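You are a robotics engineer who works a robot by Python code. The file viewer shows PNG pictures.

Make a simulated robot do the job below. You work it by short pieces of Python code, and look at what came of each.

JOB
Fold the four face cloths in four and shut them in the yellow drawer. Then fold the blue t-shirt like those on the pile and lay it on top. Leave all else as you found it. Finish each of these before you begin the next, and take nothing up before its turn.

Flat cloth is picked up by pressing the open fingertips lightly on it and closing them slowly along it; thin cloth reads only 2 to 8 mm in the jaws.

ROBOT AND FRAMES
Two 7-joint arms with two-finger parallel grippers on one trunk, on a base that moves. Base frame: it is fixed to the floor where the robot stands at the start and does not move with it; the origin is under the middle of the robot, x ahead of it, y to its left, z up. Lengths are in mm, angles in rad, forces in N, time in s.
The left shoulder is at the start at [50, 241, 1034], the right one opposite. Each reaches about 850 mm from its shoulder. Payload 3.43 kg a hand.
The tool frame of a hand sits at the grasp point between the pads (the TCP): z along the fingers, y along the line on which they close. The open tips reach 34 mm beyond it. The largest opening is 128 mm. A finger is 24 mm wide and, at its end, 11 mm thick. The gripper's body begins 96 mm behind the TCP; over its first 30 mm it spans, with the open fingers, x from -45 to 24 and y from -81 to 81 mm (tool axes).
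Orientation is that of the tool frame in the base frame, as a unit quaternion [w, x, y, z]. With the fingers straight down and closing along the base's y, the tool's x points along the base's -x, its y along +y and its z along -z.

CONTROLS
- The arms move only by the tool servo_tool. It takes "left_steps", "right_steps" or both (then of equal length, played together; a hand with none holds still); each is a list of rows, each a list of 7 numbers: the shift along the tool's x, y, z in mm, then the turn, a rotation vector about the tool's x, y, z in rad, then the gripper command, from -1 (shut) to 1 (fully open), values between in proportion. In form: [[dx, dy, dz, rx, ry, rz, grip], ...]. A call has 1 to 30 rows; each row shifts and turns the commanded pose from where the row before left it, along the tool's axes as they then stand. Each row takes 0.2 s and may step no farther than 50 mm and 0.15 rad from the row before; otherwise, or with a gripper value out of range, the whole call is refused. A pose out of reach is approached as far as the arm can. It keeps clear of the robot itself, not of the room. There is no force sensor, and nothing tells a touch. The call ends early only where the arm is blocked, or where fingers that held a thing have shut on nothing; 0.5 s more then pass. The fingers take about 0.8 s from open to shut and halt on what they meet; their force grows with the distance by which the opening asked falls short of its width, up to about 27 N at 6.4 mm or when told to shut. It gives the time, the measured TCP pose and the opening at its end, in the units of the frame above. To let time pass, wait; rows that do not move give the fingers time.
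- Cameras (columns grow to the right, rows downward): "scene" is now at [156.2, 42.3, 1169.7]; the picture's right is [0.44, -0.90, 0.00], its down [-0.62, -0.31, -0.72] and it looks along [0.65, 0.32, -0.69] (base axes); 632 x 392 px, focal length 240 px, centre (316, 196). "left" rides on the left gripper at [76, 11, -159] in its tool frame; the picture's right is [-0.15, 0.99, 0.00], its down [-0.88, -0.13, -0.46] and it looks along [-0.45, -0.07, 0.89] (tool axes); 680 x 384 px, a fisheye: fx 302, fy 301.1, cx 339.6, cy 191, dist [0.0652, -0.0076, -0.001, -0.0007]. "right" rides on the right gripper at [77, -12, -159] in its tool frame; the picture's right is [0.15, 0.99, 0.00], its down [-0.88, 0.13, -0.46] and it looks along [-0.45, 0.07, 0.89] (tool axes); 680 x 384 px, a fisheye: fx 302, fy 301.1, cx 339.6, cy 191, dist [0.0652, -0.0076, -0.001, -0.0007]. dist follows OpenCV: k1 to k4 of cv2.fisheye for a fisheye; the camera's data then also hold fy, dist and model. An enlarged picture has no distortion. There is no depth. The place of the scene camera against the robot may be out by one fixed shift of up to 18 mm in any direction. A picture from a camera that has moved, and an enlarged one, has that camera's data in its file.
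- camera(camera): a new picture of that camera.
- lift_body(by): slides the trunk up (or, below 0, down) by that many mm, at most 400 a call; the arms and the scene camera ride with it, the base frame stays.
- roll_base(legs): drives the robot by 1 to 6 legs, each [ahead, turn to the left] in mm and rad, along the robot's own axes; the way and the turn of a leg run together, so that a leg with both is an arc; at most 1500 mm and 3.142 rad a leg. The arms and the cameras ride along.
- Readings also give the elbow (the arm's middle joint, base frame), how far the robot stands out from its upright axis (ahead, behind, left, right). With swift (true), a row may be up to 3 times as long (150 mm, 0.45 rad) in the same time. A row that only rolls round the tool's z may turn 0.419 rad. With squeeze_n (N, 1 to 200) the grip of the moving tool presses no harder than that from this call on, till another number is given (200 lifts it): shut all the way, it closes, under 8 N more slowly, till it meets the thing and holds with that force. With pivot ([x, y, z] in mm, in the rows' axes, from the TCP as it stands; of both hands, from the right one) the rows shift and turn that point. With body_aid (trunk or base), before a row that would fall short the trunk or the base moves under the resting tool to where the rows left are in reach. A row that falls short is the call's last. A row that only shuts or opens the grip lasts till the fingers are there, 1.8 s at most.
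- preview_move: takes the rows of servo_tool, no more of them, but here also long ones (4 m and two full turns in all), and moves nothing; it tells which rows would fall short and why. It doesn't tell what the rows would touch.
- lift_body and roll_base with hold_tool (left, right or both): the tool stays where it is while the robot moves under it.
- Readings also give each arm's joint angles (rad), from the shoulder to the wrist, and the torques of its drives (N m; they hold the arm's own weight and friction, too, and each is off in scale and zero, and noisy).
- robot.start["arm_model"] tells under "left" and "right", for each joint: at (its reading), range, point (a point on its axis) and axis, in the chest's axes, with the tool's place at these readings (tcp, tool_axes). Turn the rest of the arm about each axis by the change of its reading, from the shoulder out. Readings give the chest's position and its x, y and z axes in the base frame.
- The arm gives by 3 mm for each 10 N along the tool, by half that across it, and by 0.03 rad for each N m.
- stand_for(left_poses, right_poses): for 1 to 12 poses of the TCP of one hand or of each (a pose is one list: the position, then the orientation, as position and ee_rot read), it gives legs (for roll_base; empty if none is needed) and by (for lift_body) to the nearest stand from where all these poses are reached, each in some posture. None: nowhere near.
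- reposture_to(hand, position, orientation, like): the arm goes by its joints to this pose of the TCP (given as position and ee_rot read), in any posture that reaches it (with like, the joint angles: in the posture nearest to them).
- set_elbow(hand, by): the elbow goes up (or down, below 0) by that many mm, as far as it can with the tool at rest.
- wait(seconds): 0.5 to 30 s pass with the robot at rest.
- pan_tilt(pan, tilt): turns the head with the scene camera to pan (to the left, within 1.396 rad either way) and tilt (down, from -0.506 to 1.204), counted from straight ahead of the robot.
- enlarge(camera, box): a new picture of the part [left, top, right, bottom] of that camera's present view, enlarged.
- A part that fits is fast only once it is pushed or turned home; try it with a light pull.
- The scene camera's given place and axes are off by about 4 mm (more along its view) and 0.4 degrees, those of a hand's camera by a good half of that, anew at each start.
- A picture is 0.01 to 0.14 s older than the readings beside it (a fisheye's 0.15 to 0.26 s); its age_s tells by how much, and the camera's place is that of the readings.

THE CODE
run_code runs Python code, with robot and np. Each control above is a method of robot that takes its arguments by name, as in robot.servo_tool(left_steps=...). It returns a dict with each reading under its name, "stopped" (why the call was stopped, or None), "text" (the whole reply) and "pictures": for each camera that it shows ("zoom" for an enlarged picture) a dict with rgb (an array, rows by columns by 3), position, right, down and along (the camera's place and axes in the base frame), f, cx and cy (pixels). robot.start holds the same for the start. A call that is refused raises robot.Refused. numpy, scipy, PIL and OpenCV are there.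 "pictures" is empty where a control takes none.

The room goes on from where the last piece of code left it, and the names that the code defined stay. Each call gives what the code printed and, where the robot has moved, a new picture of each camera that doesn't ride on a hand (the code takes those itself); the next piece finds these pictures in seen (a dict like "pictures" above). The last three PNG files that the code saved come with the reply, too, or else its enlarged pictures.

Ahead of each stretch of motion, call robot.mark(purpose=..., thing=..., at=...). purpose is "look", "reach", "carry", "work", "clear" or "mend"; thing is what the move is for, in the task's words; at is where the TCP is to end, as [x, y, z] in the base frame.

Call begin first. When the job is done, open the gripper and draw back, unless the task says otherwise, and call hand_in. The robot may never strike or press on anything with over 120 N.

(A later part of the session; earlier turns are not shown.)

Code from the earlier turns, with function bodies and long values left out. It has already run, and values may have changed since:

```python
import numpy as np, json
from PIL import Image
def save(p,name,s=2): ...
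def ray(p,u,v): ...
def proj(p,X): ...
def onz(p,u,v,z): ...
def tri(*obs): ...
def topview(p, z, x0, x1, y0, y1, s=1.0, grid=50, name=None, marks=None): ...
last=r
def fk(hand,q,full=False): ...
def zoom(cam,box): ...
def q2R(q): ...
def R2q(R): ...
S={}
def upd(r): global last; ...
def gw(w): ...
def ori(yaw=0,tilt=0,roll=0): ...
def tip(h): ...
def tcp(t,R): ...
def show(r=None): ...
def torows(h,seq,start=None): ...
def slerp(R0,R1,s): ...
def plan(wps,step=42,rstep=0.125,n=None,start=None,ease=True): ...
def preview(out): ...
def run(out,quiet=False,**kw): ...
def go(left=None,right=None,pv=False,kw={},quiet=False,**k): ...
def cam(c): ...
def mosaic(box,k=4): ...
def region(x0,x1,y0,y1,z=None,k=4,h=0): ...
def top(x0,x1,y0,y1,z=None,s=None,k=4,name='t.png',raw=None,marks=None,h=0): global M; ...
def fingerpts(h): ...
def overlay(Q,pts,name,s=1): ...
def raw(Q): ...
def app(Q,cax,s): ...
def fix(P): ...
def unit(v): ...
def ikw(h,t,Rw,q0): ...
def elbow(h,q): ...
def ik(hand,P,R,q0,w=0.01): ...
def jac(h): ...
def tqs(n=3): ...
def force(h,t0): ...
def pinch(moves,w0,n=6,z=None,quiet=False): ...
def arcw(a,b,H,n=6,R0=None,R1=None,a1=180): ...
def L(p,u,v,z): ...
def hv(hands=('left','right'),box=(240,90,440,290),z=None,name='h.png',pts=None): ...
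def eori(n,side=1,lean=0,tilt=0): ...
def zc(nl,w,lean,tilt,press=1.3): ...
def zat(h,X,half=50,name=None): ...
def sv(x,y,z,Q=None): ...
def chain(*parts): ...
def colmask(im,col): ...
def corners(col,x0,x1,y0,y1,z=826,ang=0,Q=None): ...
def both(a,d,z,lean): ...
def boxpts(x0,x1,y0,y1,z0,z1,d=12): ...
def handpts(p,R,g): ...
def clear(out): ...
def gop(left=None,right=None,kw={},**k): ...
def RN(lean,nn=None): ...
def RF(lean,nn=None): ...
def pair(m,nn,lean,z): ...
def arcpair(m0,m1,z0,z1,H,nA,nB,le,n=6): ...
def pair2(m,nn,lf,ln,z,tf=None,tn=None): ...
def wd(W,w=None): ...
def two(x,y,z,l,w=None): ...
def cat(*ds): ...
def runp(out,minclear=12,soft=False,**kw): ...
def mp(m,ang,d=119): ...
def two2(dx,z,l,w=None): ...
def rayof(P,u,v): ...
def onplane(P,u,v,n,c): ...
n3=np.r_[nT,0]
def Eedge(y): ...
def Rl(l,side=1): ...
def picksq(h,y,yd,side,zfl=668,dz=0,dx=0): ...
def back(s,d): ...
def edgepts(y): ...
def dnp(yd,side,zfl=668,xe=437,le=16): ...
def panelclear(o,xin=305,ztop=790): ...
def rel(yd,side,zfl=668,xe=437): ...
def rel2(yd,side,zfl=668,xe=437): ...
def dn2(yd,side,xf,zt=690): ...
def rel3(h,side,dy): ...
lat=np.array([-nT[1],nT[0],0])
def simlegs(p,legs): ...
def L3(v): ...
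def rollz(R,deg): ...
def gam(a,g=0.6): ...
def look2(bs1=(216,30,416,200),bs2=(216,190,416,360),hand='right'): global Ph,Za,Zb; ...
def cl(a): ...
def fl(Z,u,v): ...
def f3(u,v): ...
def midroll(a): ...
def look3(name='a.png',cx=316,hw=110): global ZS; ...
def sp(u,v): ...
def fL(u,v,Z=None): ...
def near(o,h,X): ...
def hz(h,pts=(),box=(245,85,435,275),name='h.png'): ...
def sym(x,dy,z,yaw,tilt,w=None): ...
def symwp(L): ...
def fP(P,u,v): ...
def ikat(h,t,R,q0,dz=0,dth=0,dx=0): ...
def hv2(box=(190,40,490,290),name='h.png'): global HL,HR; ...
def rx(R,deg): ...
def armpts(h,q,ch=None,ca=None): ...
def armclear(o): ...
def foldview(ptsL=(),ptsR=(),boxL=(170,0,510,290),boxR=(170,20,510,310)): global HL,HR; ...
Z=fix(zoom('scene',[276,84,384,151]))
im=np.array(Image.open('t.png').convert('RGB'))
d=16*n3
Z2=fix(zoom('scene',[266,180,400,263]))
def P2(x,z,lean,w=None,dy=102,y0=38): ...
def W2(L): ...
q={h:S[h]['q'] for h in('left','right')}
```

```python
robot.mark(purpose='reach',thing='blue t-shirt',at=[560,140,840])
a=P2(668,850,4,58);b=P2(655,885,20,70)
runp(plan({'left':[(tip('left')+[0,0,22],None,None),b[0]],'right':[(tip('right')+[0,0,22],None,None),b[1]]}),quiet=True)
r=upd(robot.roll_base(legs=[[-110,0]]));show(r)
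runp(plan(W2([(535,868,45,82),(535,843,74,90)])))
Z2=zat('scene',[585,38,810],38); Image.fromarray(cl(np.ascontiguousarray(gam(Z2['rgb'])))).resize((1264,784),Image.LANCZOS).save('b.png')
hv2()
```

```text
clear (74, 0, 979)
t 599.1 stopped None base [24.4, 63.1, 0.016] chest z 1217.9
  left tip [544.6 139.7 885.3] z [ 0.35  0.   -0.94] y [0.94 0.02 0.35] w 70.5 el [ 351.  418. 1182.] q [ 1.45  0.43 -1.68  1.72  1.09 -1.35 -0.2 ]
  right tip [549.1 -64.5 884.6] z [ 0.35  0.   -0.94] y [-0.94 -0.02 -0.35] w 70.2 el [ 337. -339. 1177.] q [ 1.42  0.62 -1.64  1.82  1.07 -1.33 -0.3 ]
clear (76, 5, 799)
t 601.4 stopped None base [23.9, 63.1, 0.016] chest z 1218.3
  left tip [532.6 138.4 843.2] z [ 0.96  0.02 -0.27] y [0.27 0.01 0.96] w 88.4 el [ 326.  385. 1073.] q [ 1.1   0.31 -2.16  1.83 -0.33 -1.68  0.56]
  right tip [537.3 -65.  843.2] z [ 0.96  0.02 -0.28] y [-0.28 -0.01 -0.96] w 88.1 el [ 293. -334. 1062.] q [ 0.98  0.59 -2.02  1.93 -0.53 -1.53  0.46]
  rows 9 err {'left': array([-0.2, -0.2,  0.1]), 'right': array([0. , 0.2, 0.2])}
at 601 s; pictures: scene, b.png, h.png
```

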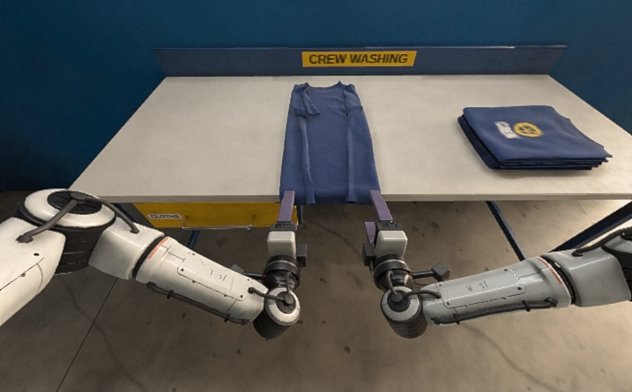

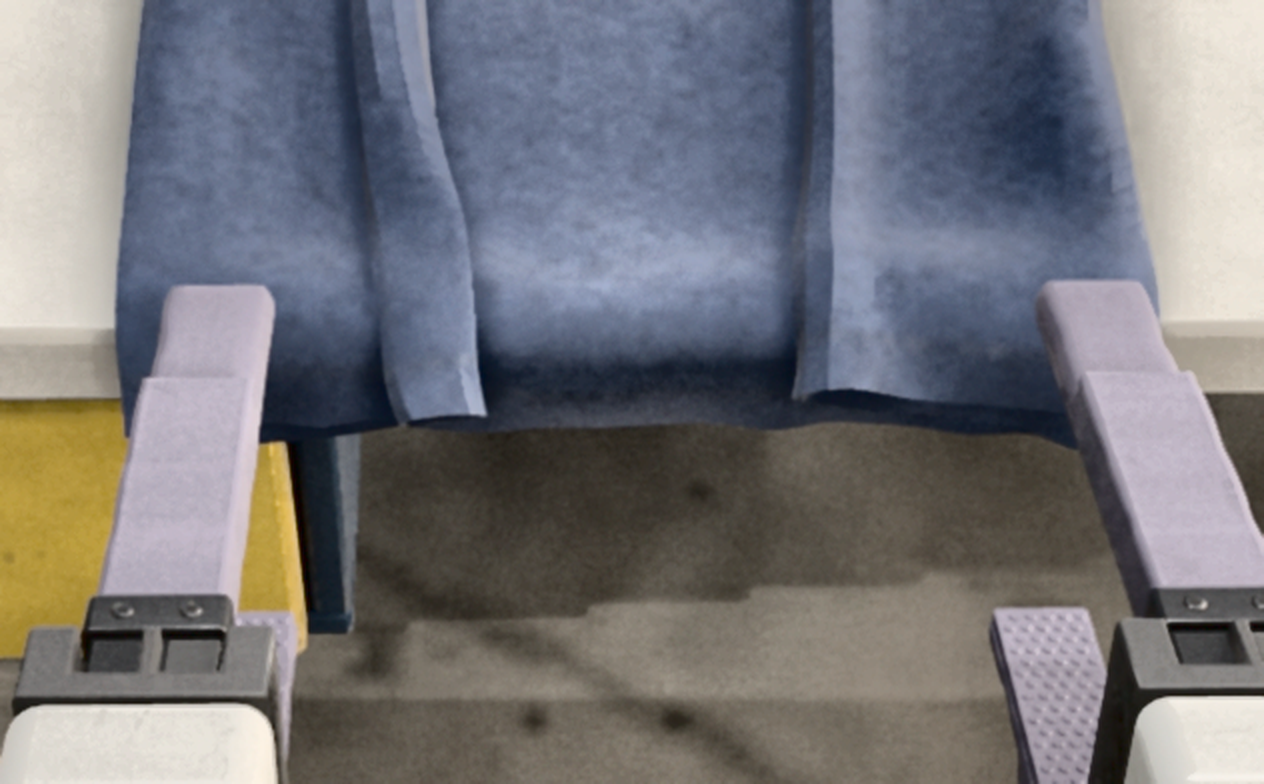

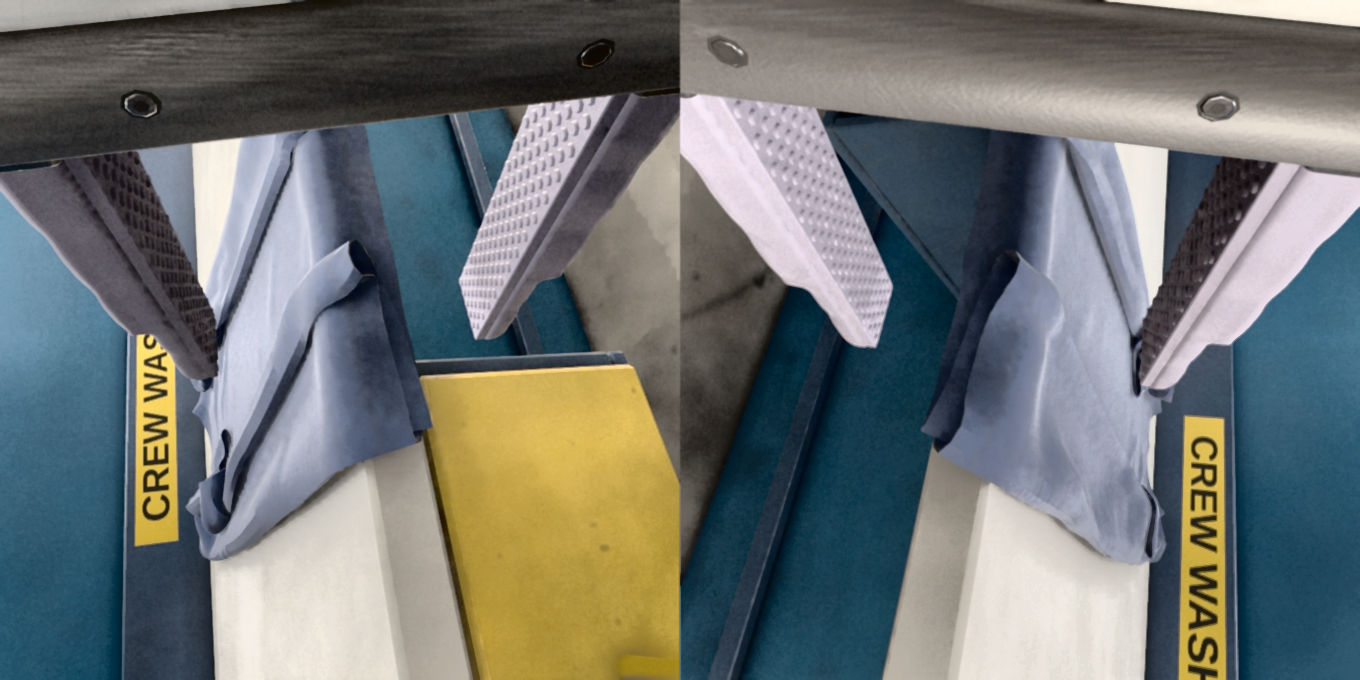

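```python
print(Z2['rgb'].shape,HL['rgb'].shape)
sc=Z2['rgb'].shape[1]/1264
def hp(h,u,v):
    Z=HL if h=='left' else HR; H,W=Z['rgb'].shape[:2]
    if h=='right':u=u-W
    return (Z,W-1-u,H-1-v)
# known features
print('left flap inner corner',tri((Z2,485*sc,415*sc),hp('left',352,240)))
print('right flap inner corner',tri((Z2,795*sc,400*sc),hp('right',1017,251)))
def edge_tri(su,sv,h,poly):
    best=None
    for (a,b),(c,d) in zip(poly[:-1],poly[1:]):
        for t in np.linspace(0,1,30):
            X,e=tri((Z2,su*sc,sv*sc),hp(h,a+t*(c-a),b+t*(d-b)))
            if best is None or sum(e)<best[1]: best=(X,sum(e))
    return best
for su,sv in[(270,442),(340,436),(420,426),(600,424)]: print('L bottom',edge_tri(su,sv,'left',[(431,428),(413,350),(398,280),(385,215),(366,127)]))
for su,sv in[(1070,447),(1000,434),(870,423),(700,423)]: print('R bottom',edge_tri(su,sv,'right',[(922,431),(946,360),(957,300),(968,245),(992,135)]))
for su,sv in[(270,432),(340,425)]: print('L top',edge_tri(su,sv,'left',[(419,441),(400,380),(388,340),(378,280)]))
for su,sv in[(1055,412),(950,402),(870,392)]: print('R top',edge_tri(su,sv,'right',[(945,448),(965,420),(968,385),(985,340),(1003,295),(1015,275)]))
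print('table edge L',[onz(*hp('left',u,v),822.5).round(1) for u,v in[(372,470),(398,670)]], 'lower edge',[onplane(*hp('left',u,v),np.array([597,0,0.]),n3).round(1) if 1 else 0 for u,v in[(420,450),(465,670)]])
```

```text
(392, 632, 3) (680, 680, 3)
left flap inner corner (array([571.2,  78. , 817.6]), [0.1, 0.1])
right flap inner corner (array([577.6,  -5.1, 820.1]), [2.5, 2.5])
L bottom (array([580. , 137.2, 793.5]), 0.4)
L bottom (array([582.8, 118.1, 792.6]), 0.0)
L bottom (array([588.8,  96.6, 789.8]), 0.2)
L bottom (array([590.9,  46.8, 788.9]), 0.0)
R bottom (array([578.9, -80.1, 796. ]), 0.2)
R bottom (array([583.4, -61.8, 795.7]), 0.2)
R bottom (array([590.9, -27.8, 790.6]), 0.2)
R bottom (array([591.1,  19. , 789.5]), 0.2)
L top (array([572.7, 135.5, 807.3]), 0.0)
L top (array([575.9, 117.1, 806.6]), 0.2)
R top (array([579.9, -74. , 810.2]), 0.2)
R top (array([578.2, -45. , 816. ]), 0.0)
R top (array([575.2, -22.7, 823.7]), 0.0)
table edge L [array([579.1, 179.6, 822.5]), array([584.6, 247.5, 822.5])] lower edge [array([   0. ,  266.9, 1066.6]), array([   0. ,  150.5, 1068. ])]
at 601 s; pictures: none, as the robot has not moved
```

```python
print('edge by scene',[onz(Z2,u*sc,v*sc,822.5).round(1) for u,v in[(50,330),(1220,321)]])
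def PP(h,x,z,lean,w=None):
    y={'left':148,'right':-71}[h]
    return (np.array([Eedge(y)+x,y,z]),Rl(lean,1 if h=='left' else -1),w)
o=plan({h:[PP(h,-42,822,86,72),PP(h,-20,817,90,66)] for h in('left','right')},step=25)
runp(o)
hv2((240,90,440,290))
Z2=zat('scene',[585,38,810],38); Image.fromarray(cl(np.ascontiguousarray(gam(Z2['rgb'])))).resize((1264,784),Image.LANCZOS).save('b.png')
```

```text
edge by scene [array([594.7, 195.2, 822.5]), array([ 601.8, -118.7,  822.5])]
clear (86, 0, 734)
t 602.7 stopped None base [23.9, 63.1, 0.016] chest z 1217.3
  left tip [574.1 148.5 817. ] z [ 1.    0.02 -0.01] y [ 0.01 -0.01  1.  ] w 66.3 el [ 297.  363. 1021.] q [ 0.91  0.24 -2.14  1.4  -0.66 -1.62  0.69]
  right tip [579.4 -71.3 816.7] z [1.   0.02 0.  ] y [ 0. -0. -1.] w 66.2 el [ 287. -294. 1023.] q [ 0.86  0.45 -2.06  1.48 -0.82 -1.53  0.71]
  rows 3 err {'left': array([-0.9,  0.4,  0.2]), 'right': array([-0. , -0.3, -0.4])}
at 603 s; pictures: scene, h.png, b.png
```

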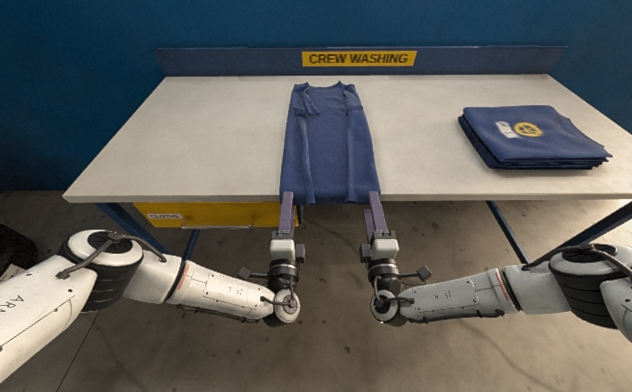

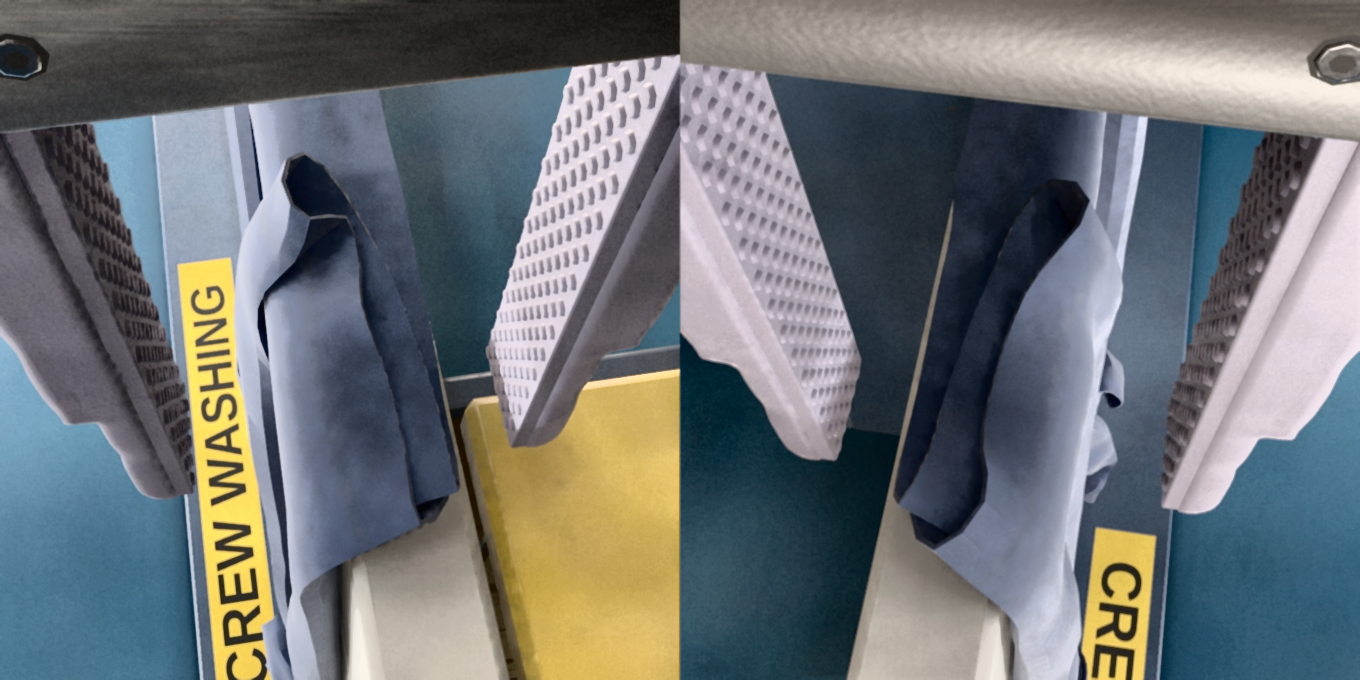

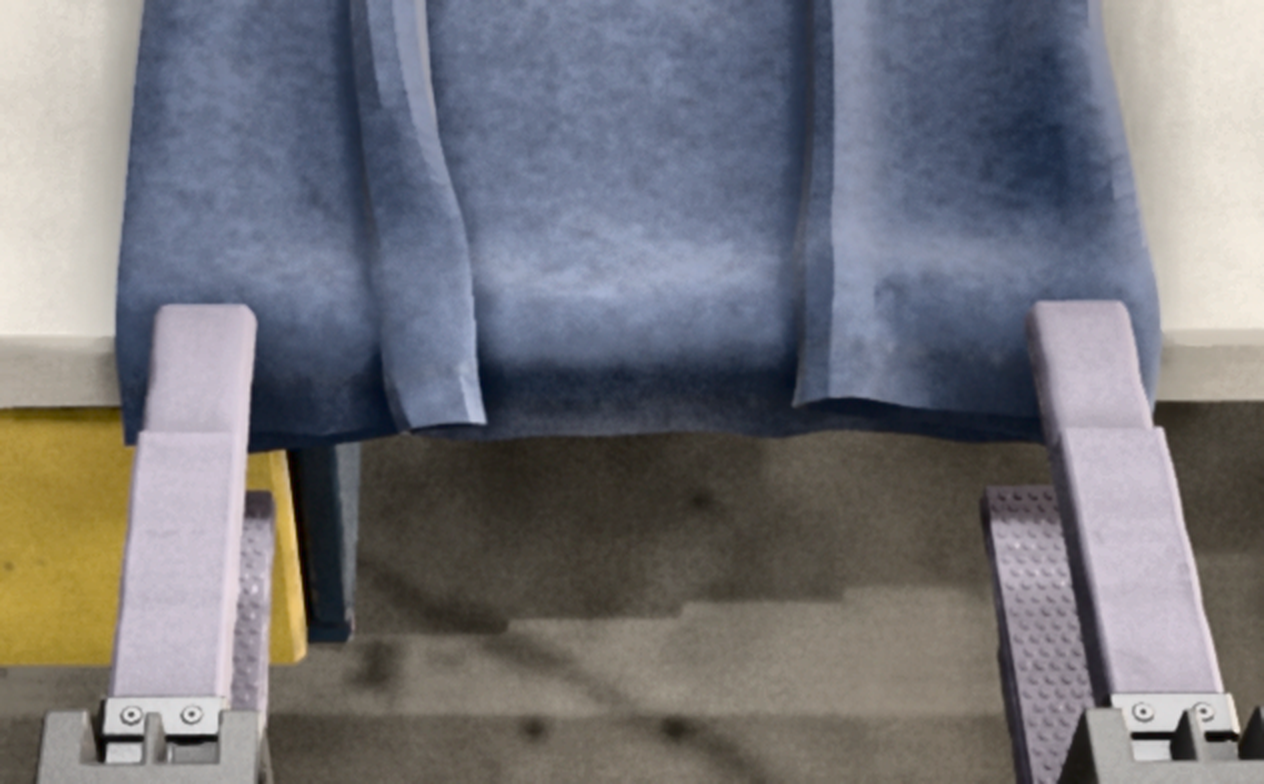

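```python
o=plan({h:[PP(h,-3.5,818,90),PP(h,-4,828,90),PP(h,-9,840,90),PP(h,-10,848,90),PP(h,-4,854,90)] for h in('left','right')},step=9)
runp(o)
hv2((240,90,440,290))
Z2=zat('scene',[585,38,810],38); Image.fromarray(cl(np.ascontiguousarray(gam(Z2['rgb'])))).resize((1264,784),Image.LANCZOS).save('b.png')
```

```text
clear (90, 0, 733)
t 604.7 stopped None base [23.9, 63.1, 0.016] chest z 1217.2
  left tip [591.4 148.5 854. ] z [1.   0.03 0.  ] y [-0. -0.  1.] w 66.4 el [ 308.  377. 1040.] q [ 0.98  0.28 -2.1   1.5  -0.64 -1.6   0.63]
  right tip [595.5 -71.3 853.5] z [ 1.    0.02 -0.  ] y [ 0. -0. -1.] w 66.2 el [ 298. -307. 1045.] q [ 0.94  0.49 -2.04  1.6  -0.78 -1.51  0.64]
  rows 8 err {'left': array([ 0.4,  0.3, -0.1]), 'right': array([ 0.1, -0.3, -0.5])}
at 605 s; pictures: scene, h.png, b.png
```

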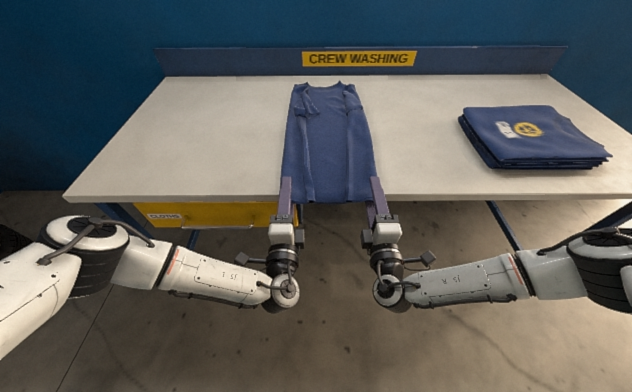

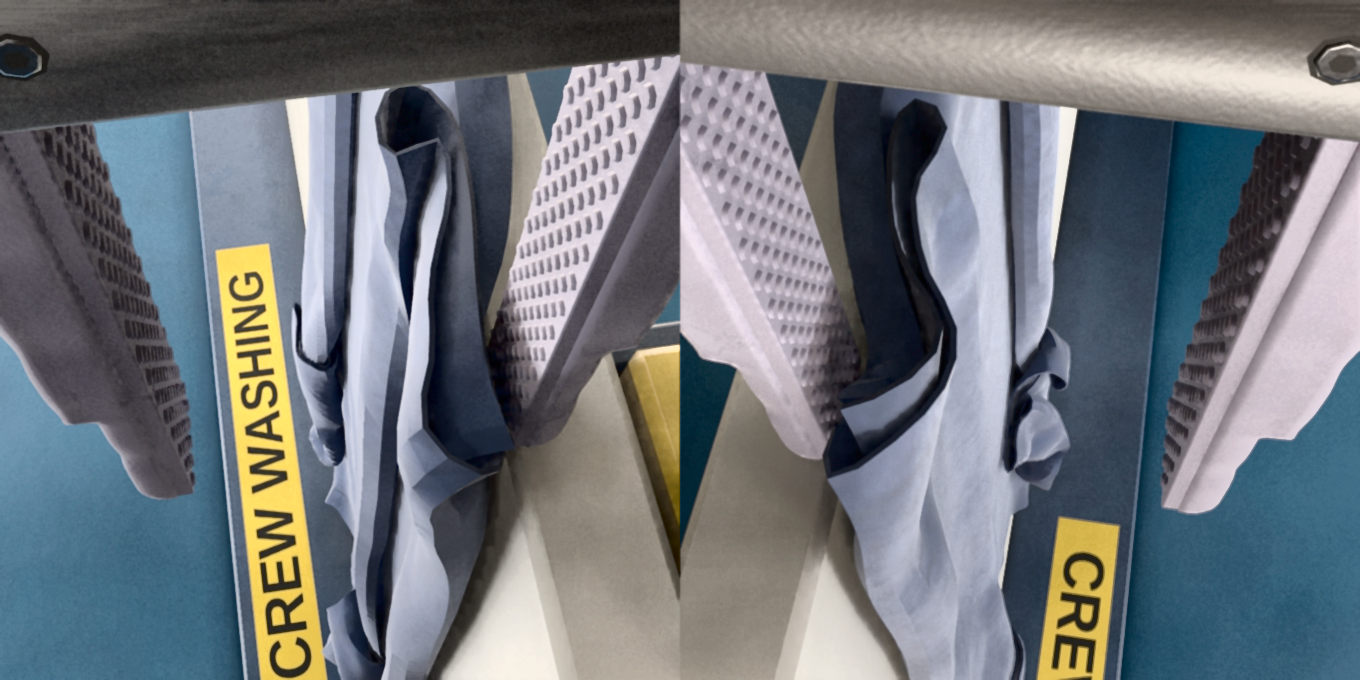

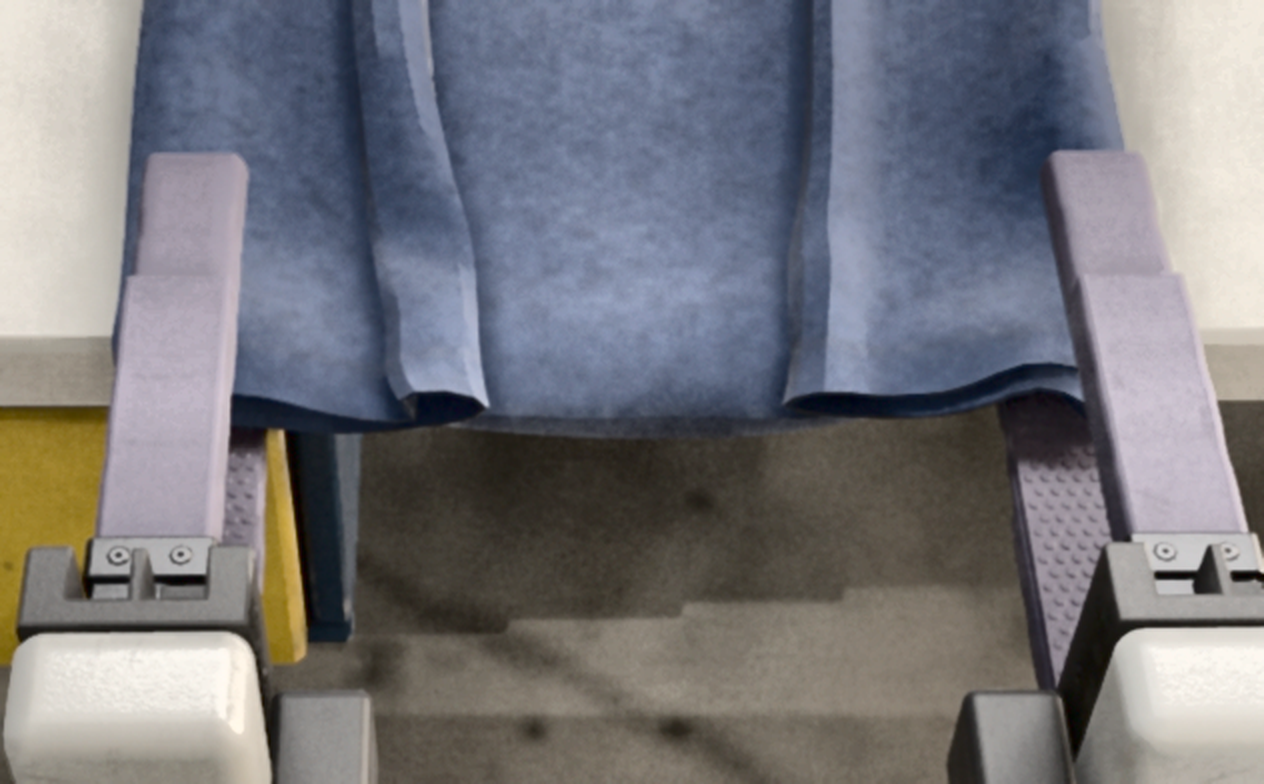

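```python
ims=[]
for h in('left','right'):
    X=tip(h)-[0,0,26];Z=zat(h,X,32)
    ims.append(cl(np.ascontiguousarray(gam(gam(Z['rgb'][::-1,::-1])))))
    if h=='left':ZL=Z
    else:ZR=Z
Image.fromarray(np.hstack(ims)).save('h.png')
Zs=zat('scene',[588,-60,825],17);Image.fromarray(cl(np.ascontiguousarray(gam(gam(Zs['rgb']))))).resize((1264,784),Image.LANCZOS).save('b.png')
```

```text
at 605 s; pictures: h.png, b.png
```

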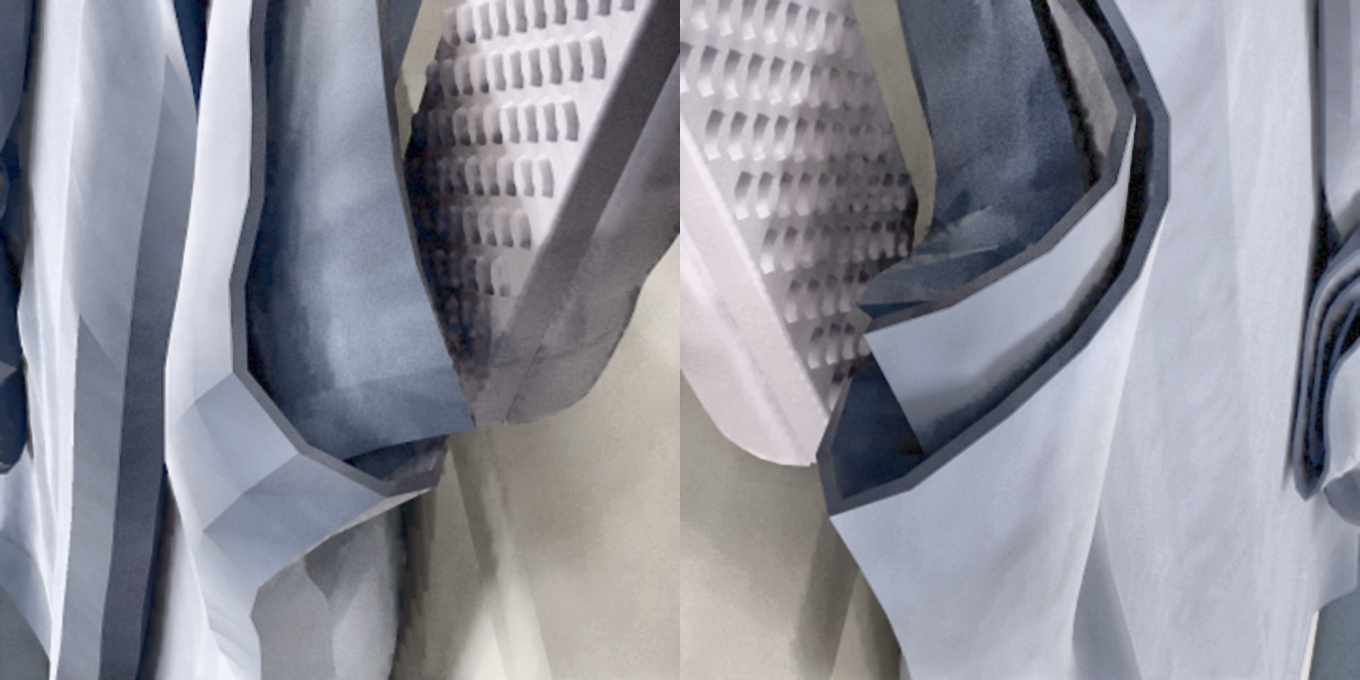

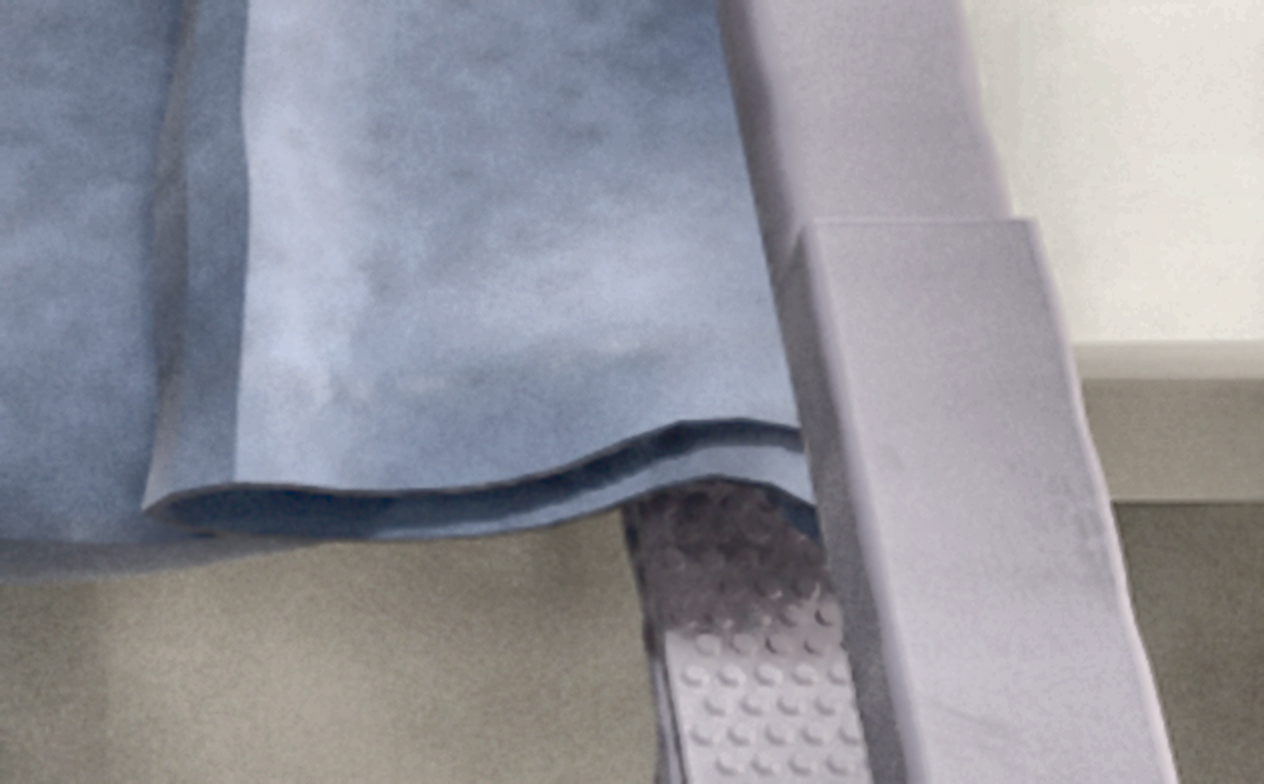

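```python
def LP(h,x,z,lean,w):
    u=np.cos(np.radians(lean))*n3+np.array([0,0,np.sin(np.radians(lean))])
    t,R,_=PP(h,x,z,lean);return (tcp(t+w/2*u,R),R,gw(w))
seq=[(-4,829,87,66),(-1,836,84,64),(5,837,82,58),(10,837,82,48),(11,837,82,38),(11,837,82,28),(11,837,82,18),(11,837,82,9),(11,837,82,0),(11,837,82,0),(11,837,82,0)]
o={h:[LP(h,*s) for s in seq] for h in('left','right')}
runp(o)
hv2((240,90,440,290))
Z2=zat('scene',[595,38,830],38); Image.fromarray(cl(np.ascontiguousarray(gam(Z2['rgb'])))).resize((1264,784),Image.LANCZOS).save('b.png')
```

```text
clear (91, 0, 773)
t 607.3 stopped None base [23.9, 63.1, 0.016] chest z 1218.1
  left tip [606.5 147.6 836.4] z [ 0.99  0.02 -0.13] y [0.13 0.   0.99] w 5.7 el [ 313.  383. 1051.] q [ 1.01  0.3  -2.06  1.52 -0.51 -1.48  0.59]
  right tip [610.  -69.5 837.6] z [ 0.99  0.03 -0.14] y [-0.14  0.   -0.99] w 4.8 el [ 304. -312. 1058.] q [ 0.99  0.51 -2.01  1.63 -0.63 -1.39  0.61]
  rows 11 err {'left': array([ 0.4, -0.4, -0.8]), 'right': array([-0.5,  1.3,  0.7])}
at 607 s; pictures: scene, h.png, b.png
```

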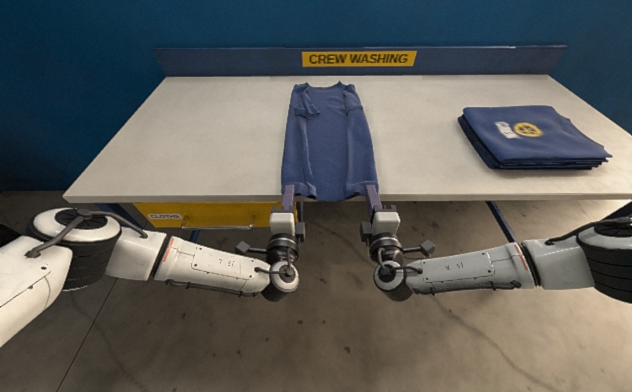

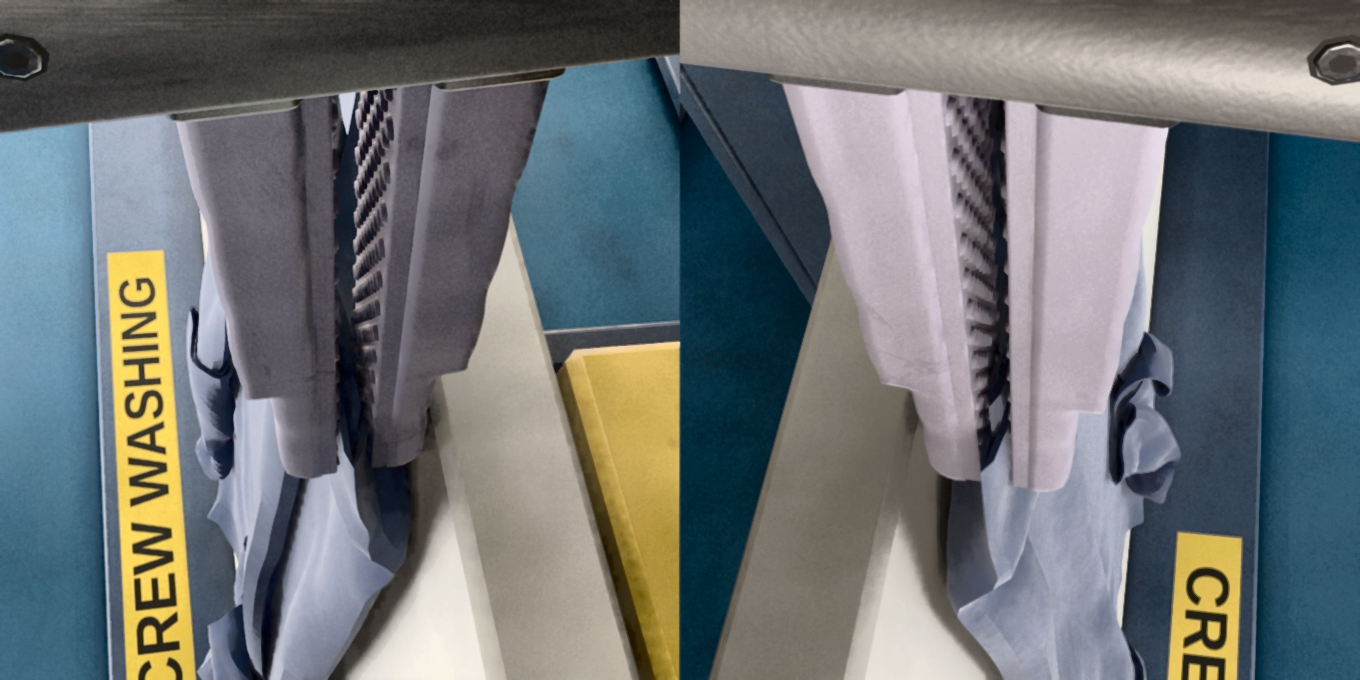

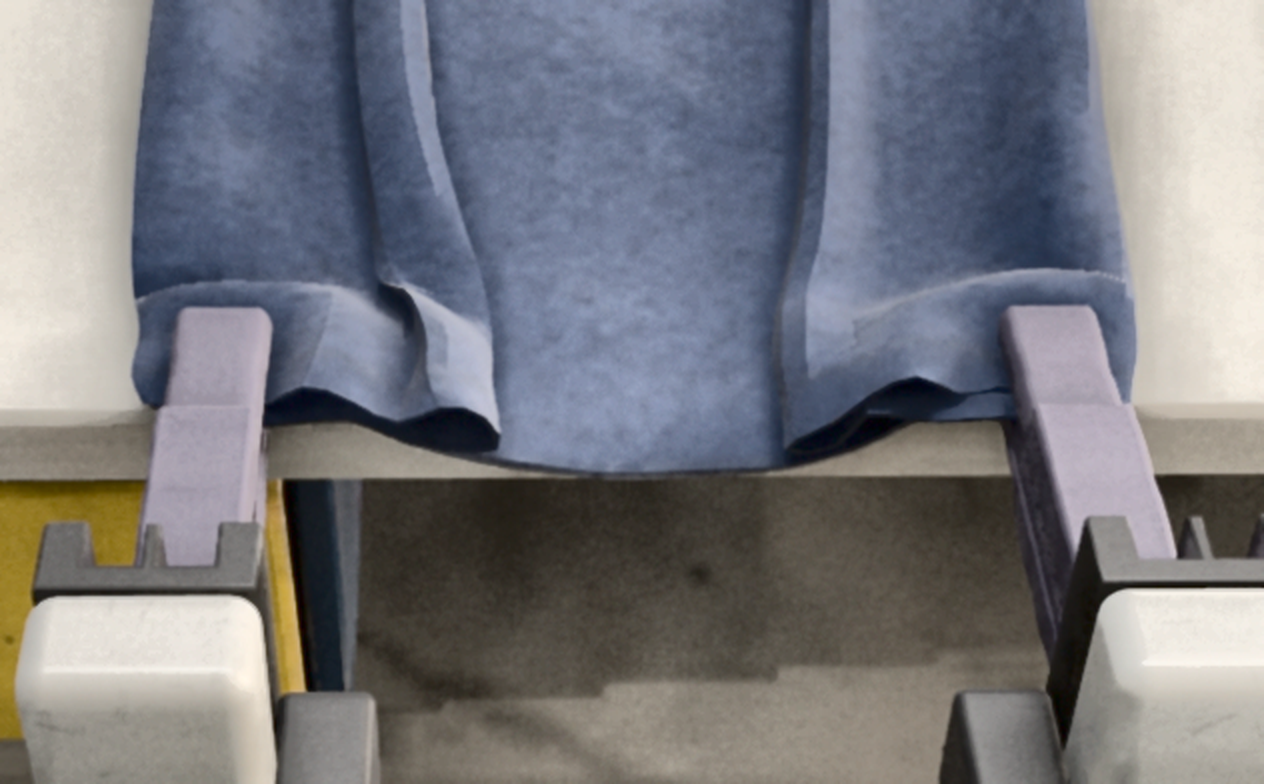

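```python
robot.mark(purpose='work',thing='blue t-shirt',at=[930,148,880])
def P2(x,z,lean,w=None,dy=109,y0=39):
    c=np.array([x,y0+0.022*(x-608),z])
    return (c+dy*lat,Rl(lean,1),w),(c-dy*lat,Rl(lean,-1),w)
runp(plan(W2([(600,875,78),(580,935,68)]),step=30))
hv2((170,20,510,360))
Z2=zat('scene',[620,38,880],55); Image.fromarray(cl(np.ascontiguousarray(gam(Z2['rgb'])))).resize((1264,784),Image.LANCZOS).save('b.png')
```

```text
clear (90, 3, 798)
t 608.7 stopped None base [23.9, 63.1, 0.016] chest z 1218.9
  left tip [577.7 148.2 935.2] z [ 0.93  0.02 -0.38] y [0.38 0.01 0.93] w 5.6 el [ 331.  431. 1125.] q [ 1.26  0.47 -1.89  2.02 -0.07 -1.55  0.28]
  right tip [582.9 -70.7 935. ] z [ 0.93  0.03 -0.38] y [-0.38 -0.01 -0.93] w 4.8 el [ 310. -361. 1133.] q [ 1.24  0.7  -1.88  2.12 -0.14 -1.42  0.26]
  rows 4 err {'left': array([0.1, 0.9, 0.3]), 'right': array([ 0.5, -0.3,  0.1])}
at 609 s; pictures: scene, h.png, b.png
```

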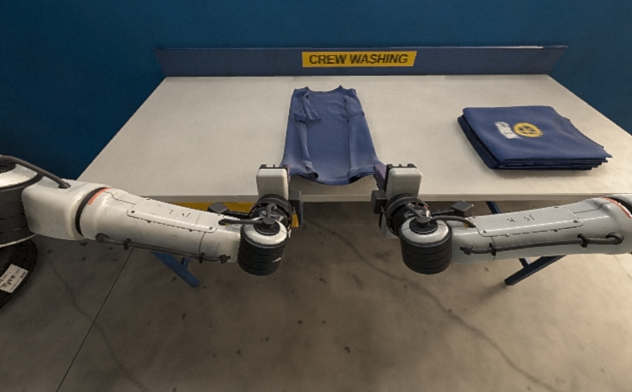

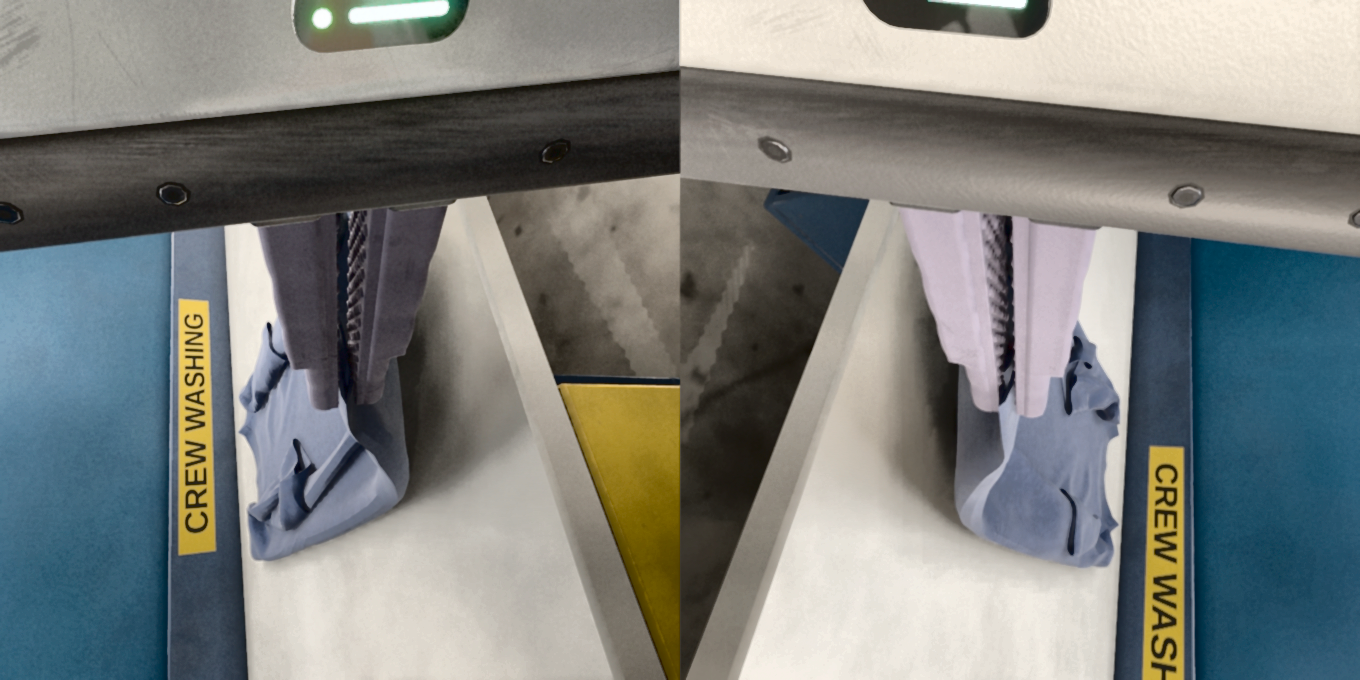

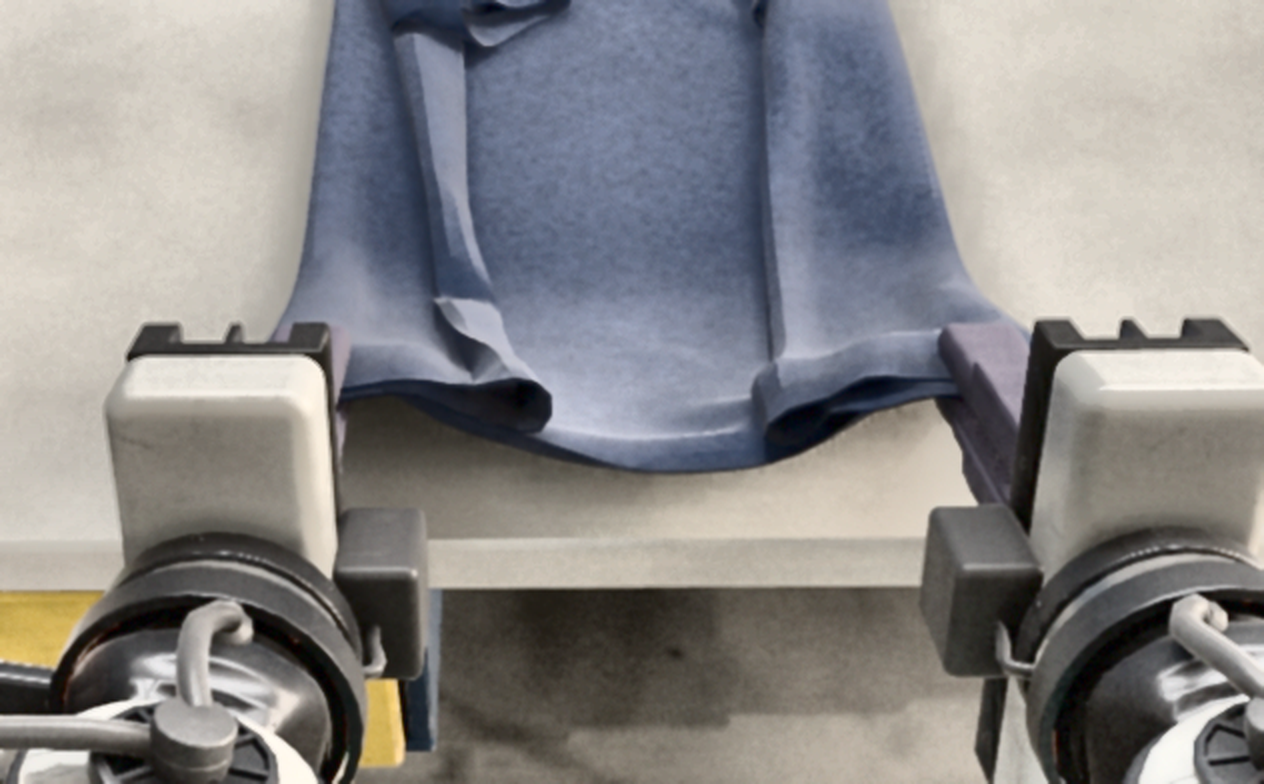

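```python
M=top(800,1280,-200,300,z=830)
im=np.array(Image.open('t.png').convert('RGB')); Image.fromarray(cl(np.ascontiguousarray(gam(im)))).save('t.png')
q={h:S[h]['q'] for h in('left','right')}
for x,z,l in [(520,1000,52),(470,1070,40),(430,1110,35),(400,1110,35)]:
    for h,p in zip(('left','right'),P2(x,z,l,dy=113)):
        q[h],e,er=ikat(h,p[0],p[1],q[h]);print(x,z,l,h,q[h].round(2),round(e,1),round(er,3))
o=plan(W2([(520,1000,52,None,112),(470,1070,40,None,113),(430,1105,34,None,113)]));print(preview(o),clear(o),armclear(o))
```

```text
520 1000 52 left [ 1.41  0.52 -1.63  2.28  0.48 -1.72  0.13] 0.0 0.0
520 1000 52 right [ 1.46  0.78 -1.68  2.39  0.47 -1.56  0.08] 0.0 0.0
470 1070 40 left [ 1.56  0.49 -1.33  2.31  1.01 -1.88  0.08] 0.0 0.0
470 1070 40 right [ 1.67  0.78 -1.42  2.42  1.08 -1.69  0.  ] 0.0 0.0
430 1110 35 left [ 1.65  0.44 -1.19  2.31  1.28 -1.98  0.14] 0.0 0.0
430 1110 35 right [ 1.78  0.76 -1.28  2.42  1.38 -1.79  0.02] 0.0 0.0
400 1110 35 left [ 1.71  0.42 -1.2   2.38  1.37 -1.99  0.27] 0.0 0.0
400 1110 35 right [ 1.81  0.74 -1.25  2.49  1.46 -1.82  0.12] 1.8 0.005
every row is in reach (94, 0, 935) ([114, 115, 115, 116, 117, 117, 117], array([ 349.,  424., 1244.]), array([ 282.,  -81., 1329.]))
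at 609 s; pictures: scene, t.png
```

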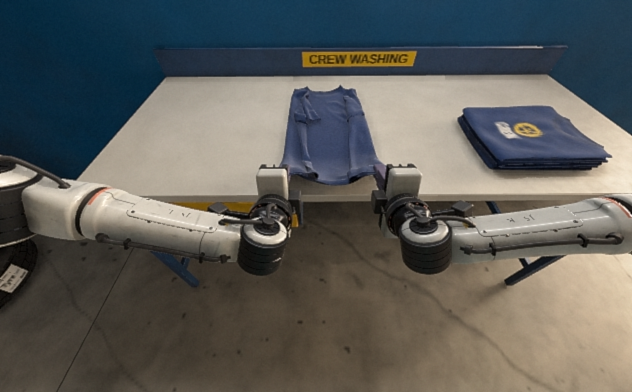

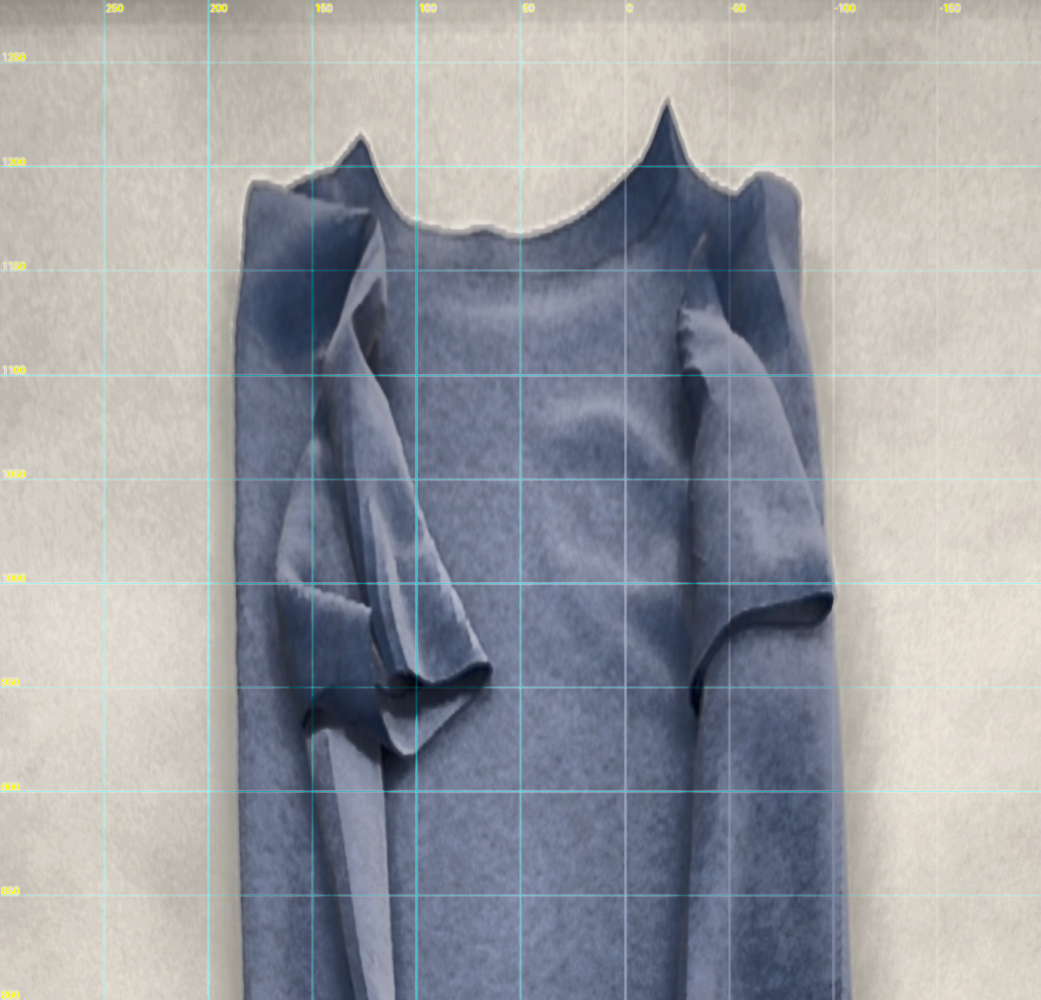

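```python
runp(plan(W2([(525,1000,52,None,112),(480,1062,41,None,113),(450,1098,35,None,113)]),step=28))
M=top(600,1100,-200,300,z=832)
im=np.array(Image.open('t.png').convert('RGB')); Image.fromarray(cl(np.ascontiguousarray(gam(im)))).save('t.png')
hv2((150,0,530,380))
```

```text
clear (94, 0, 929)
t 611.3 stopped None base [23.9, 63.1, 0.016] chest z 1217.7
  left tip [ 447.9  147.5 1098.3] z [ 0.57  0.01 -0.82] y [0.82 0.02 0.57] w 5.5 el [ 331.  441. 1294.] q [ 1.84  0.51 -1.42  2.26  1.32 -1.74  0.14]
  right tip [ 451.3  -77.  1097.4] z [ 0.58  0.01 -0.82] y [-0.82 -0.02 -0.58] w 4.8 el [ 311. -374. 1264.] q [ 1.74  0.75 -1.32  2.38  1.31 -1.76 -0.02]
  rows 9 err {'left': array([ 0.5, -1. ,  0.3]), 'right': array([-1.3,  0.7, -0.7])}
at 612 s; pictures: scene, t.png, h.png
```

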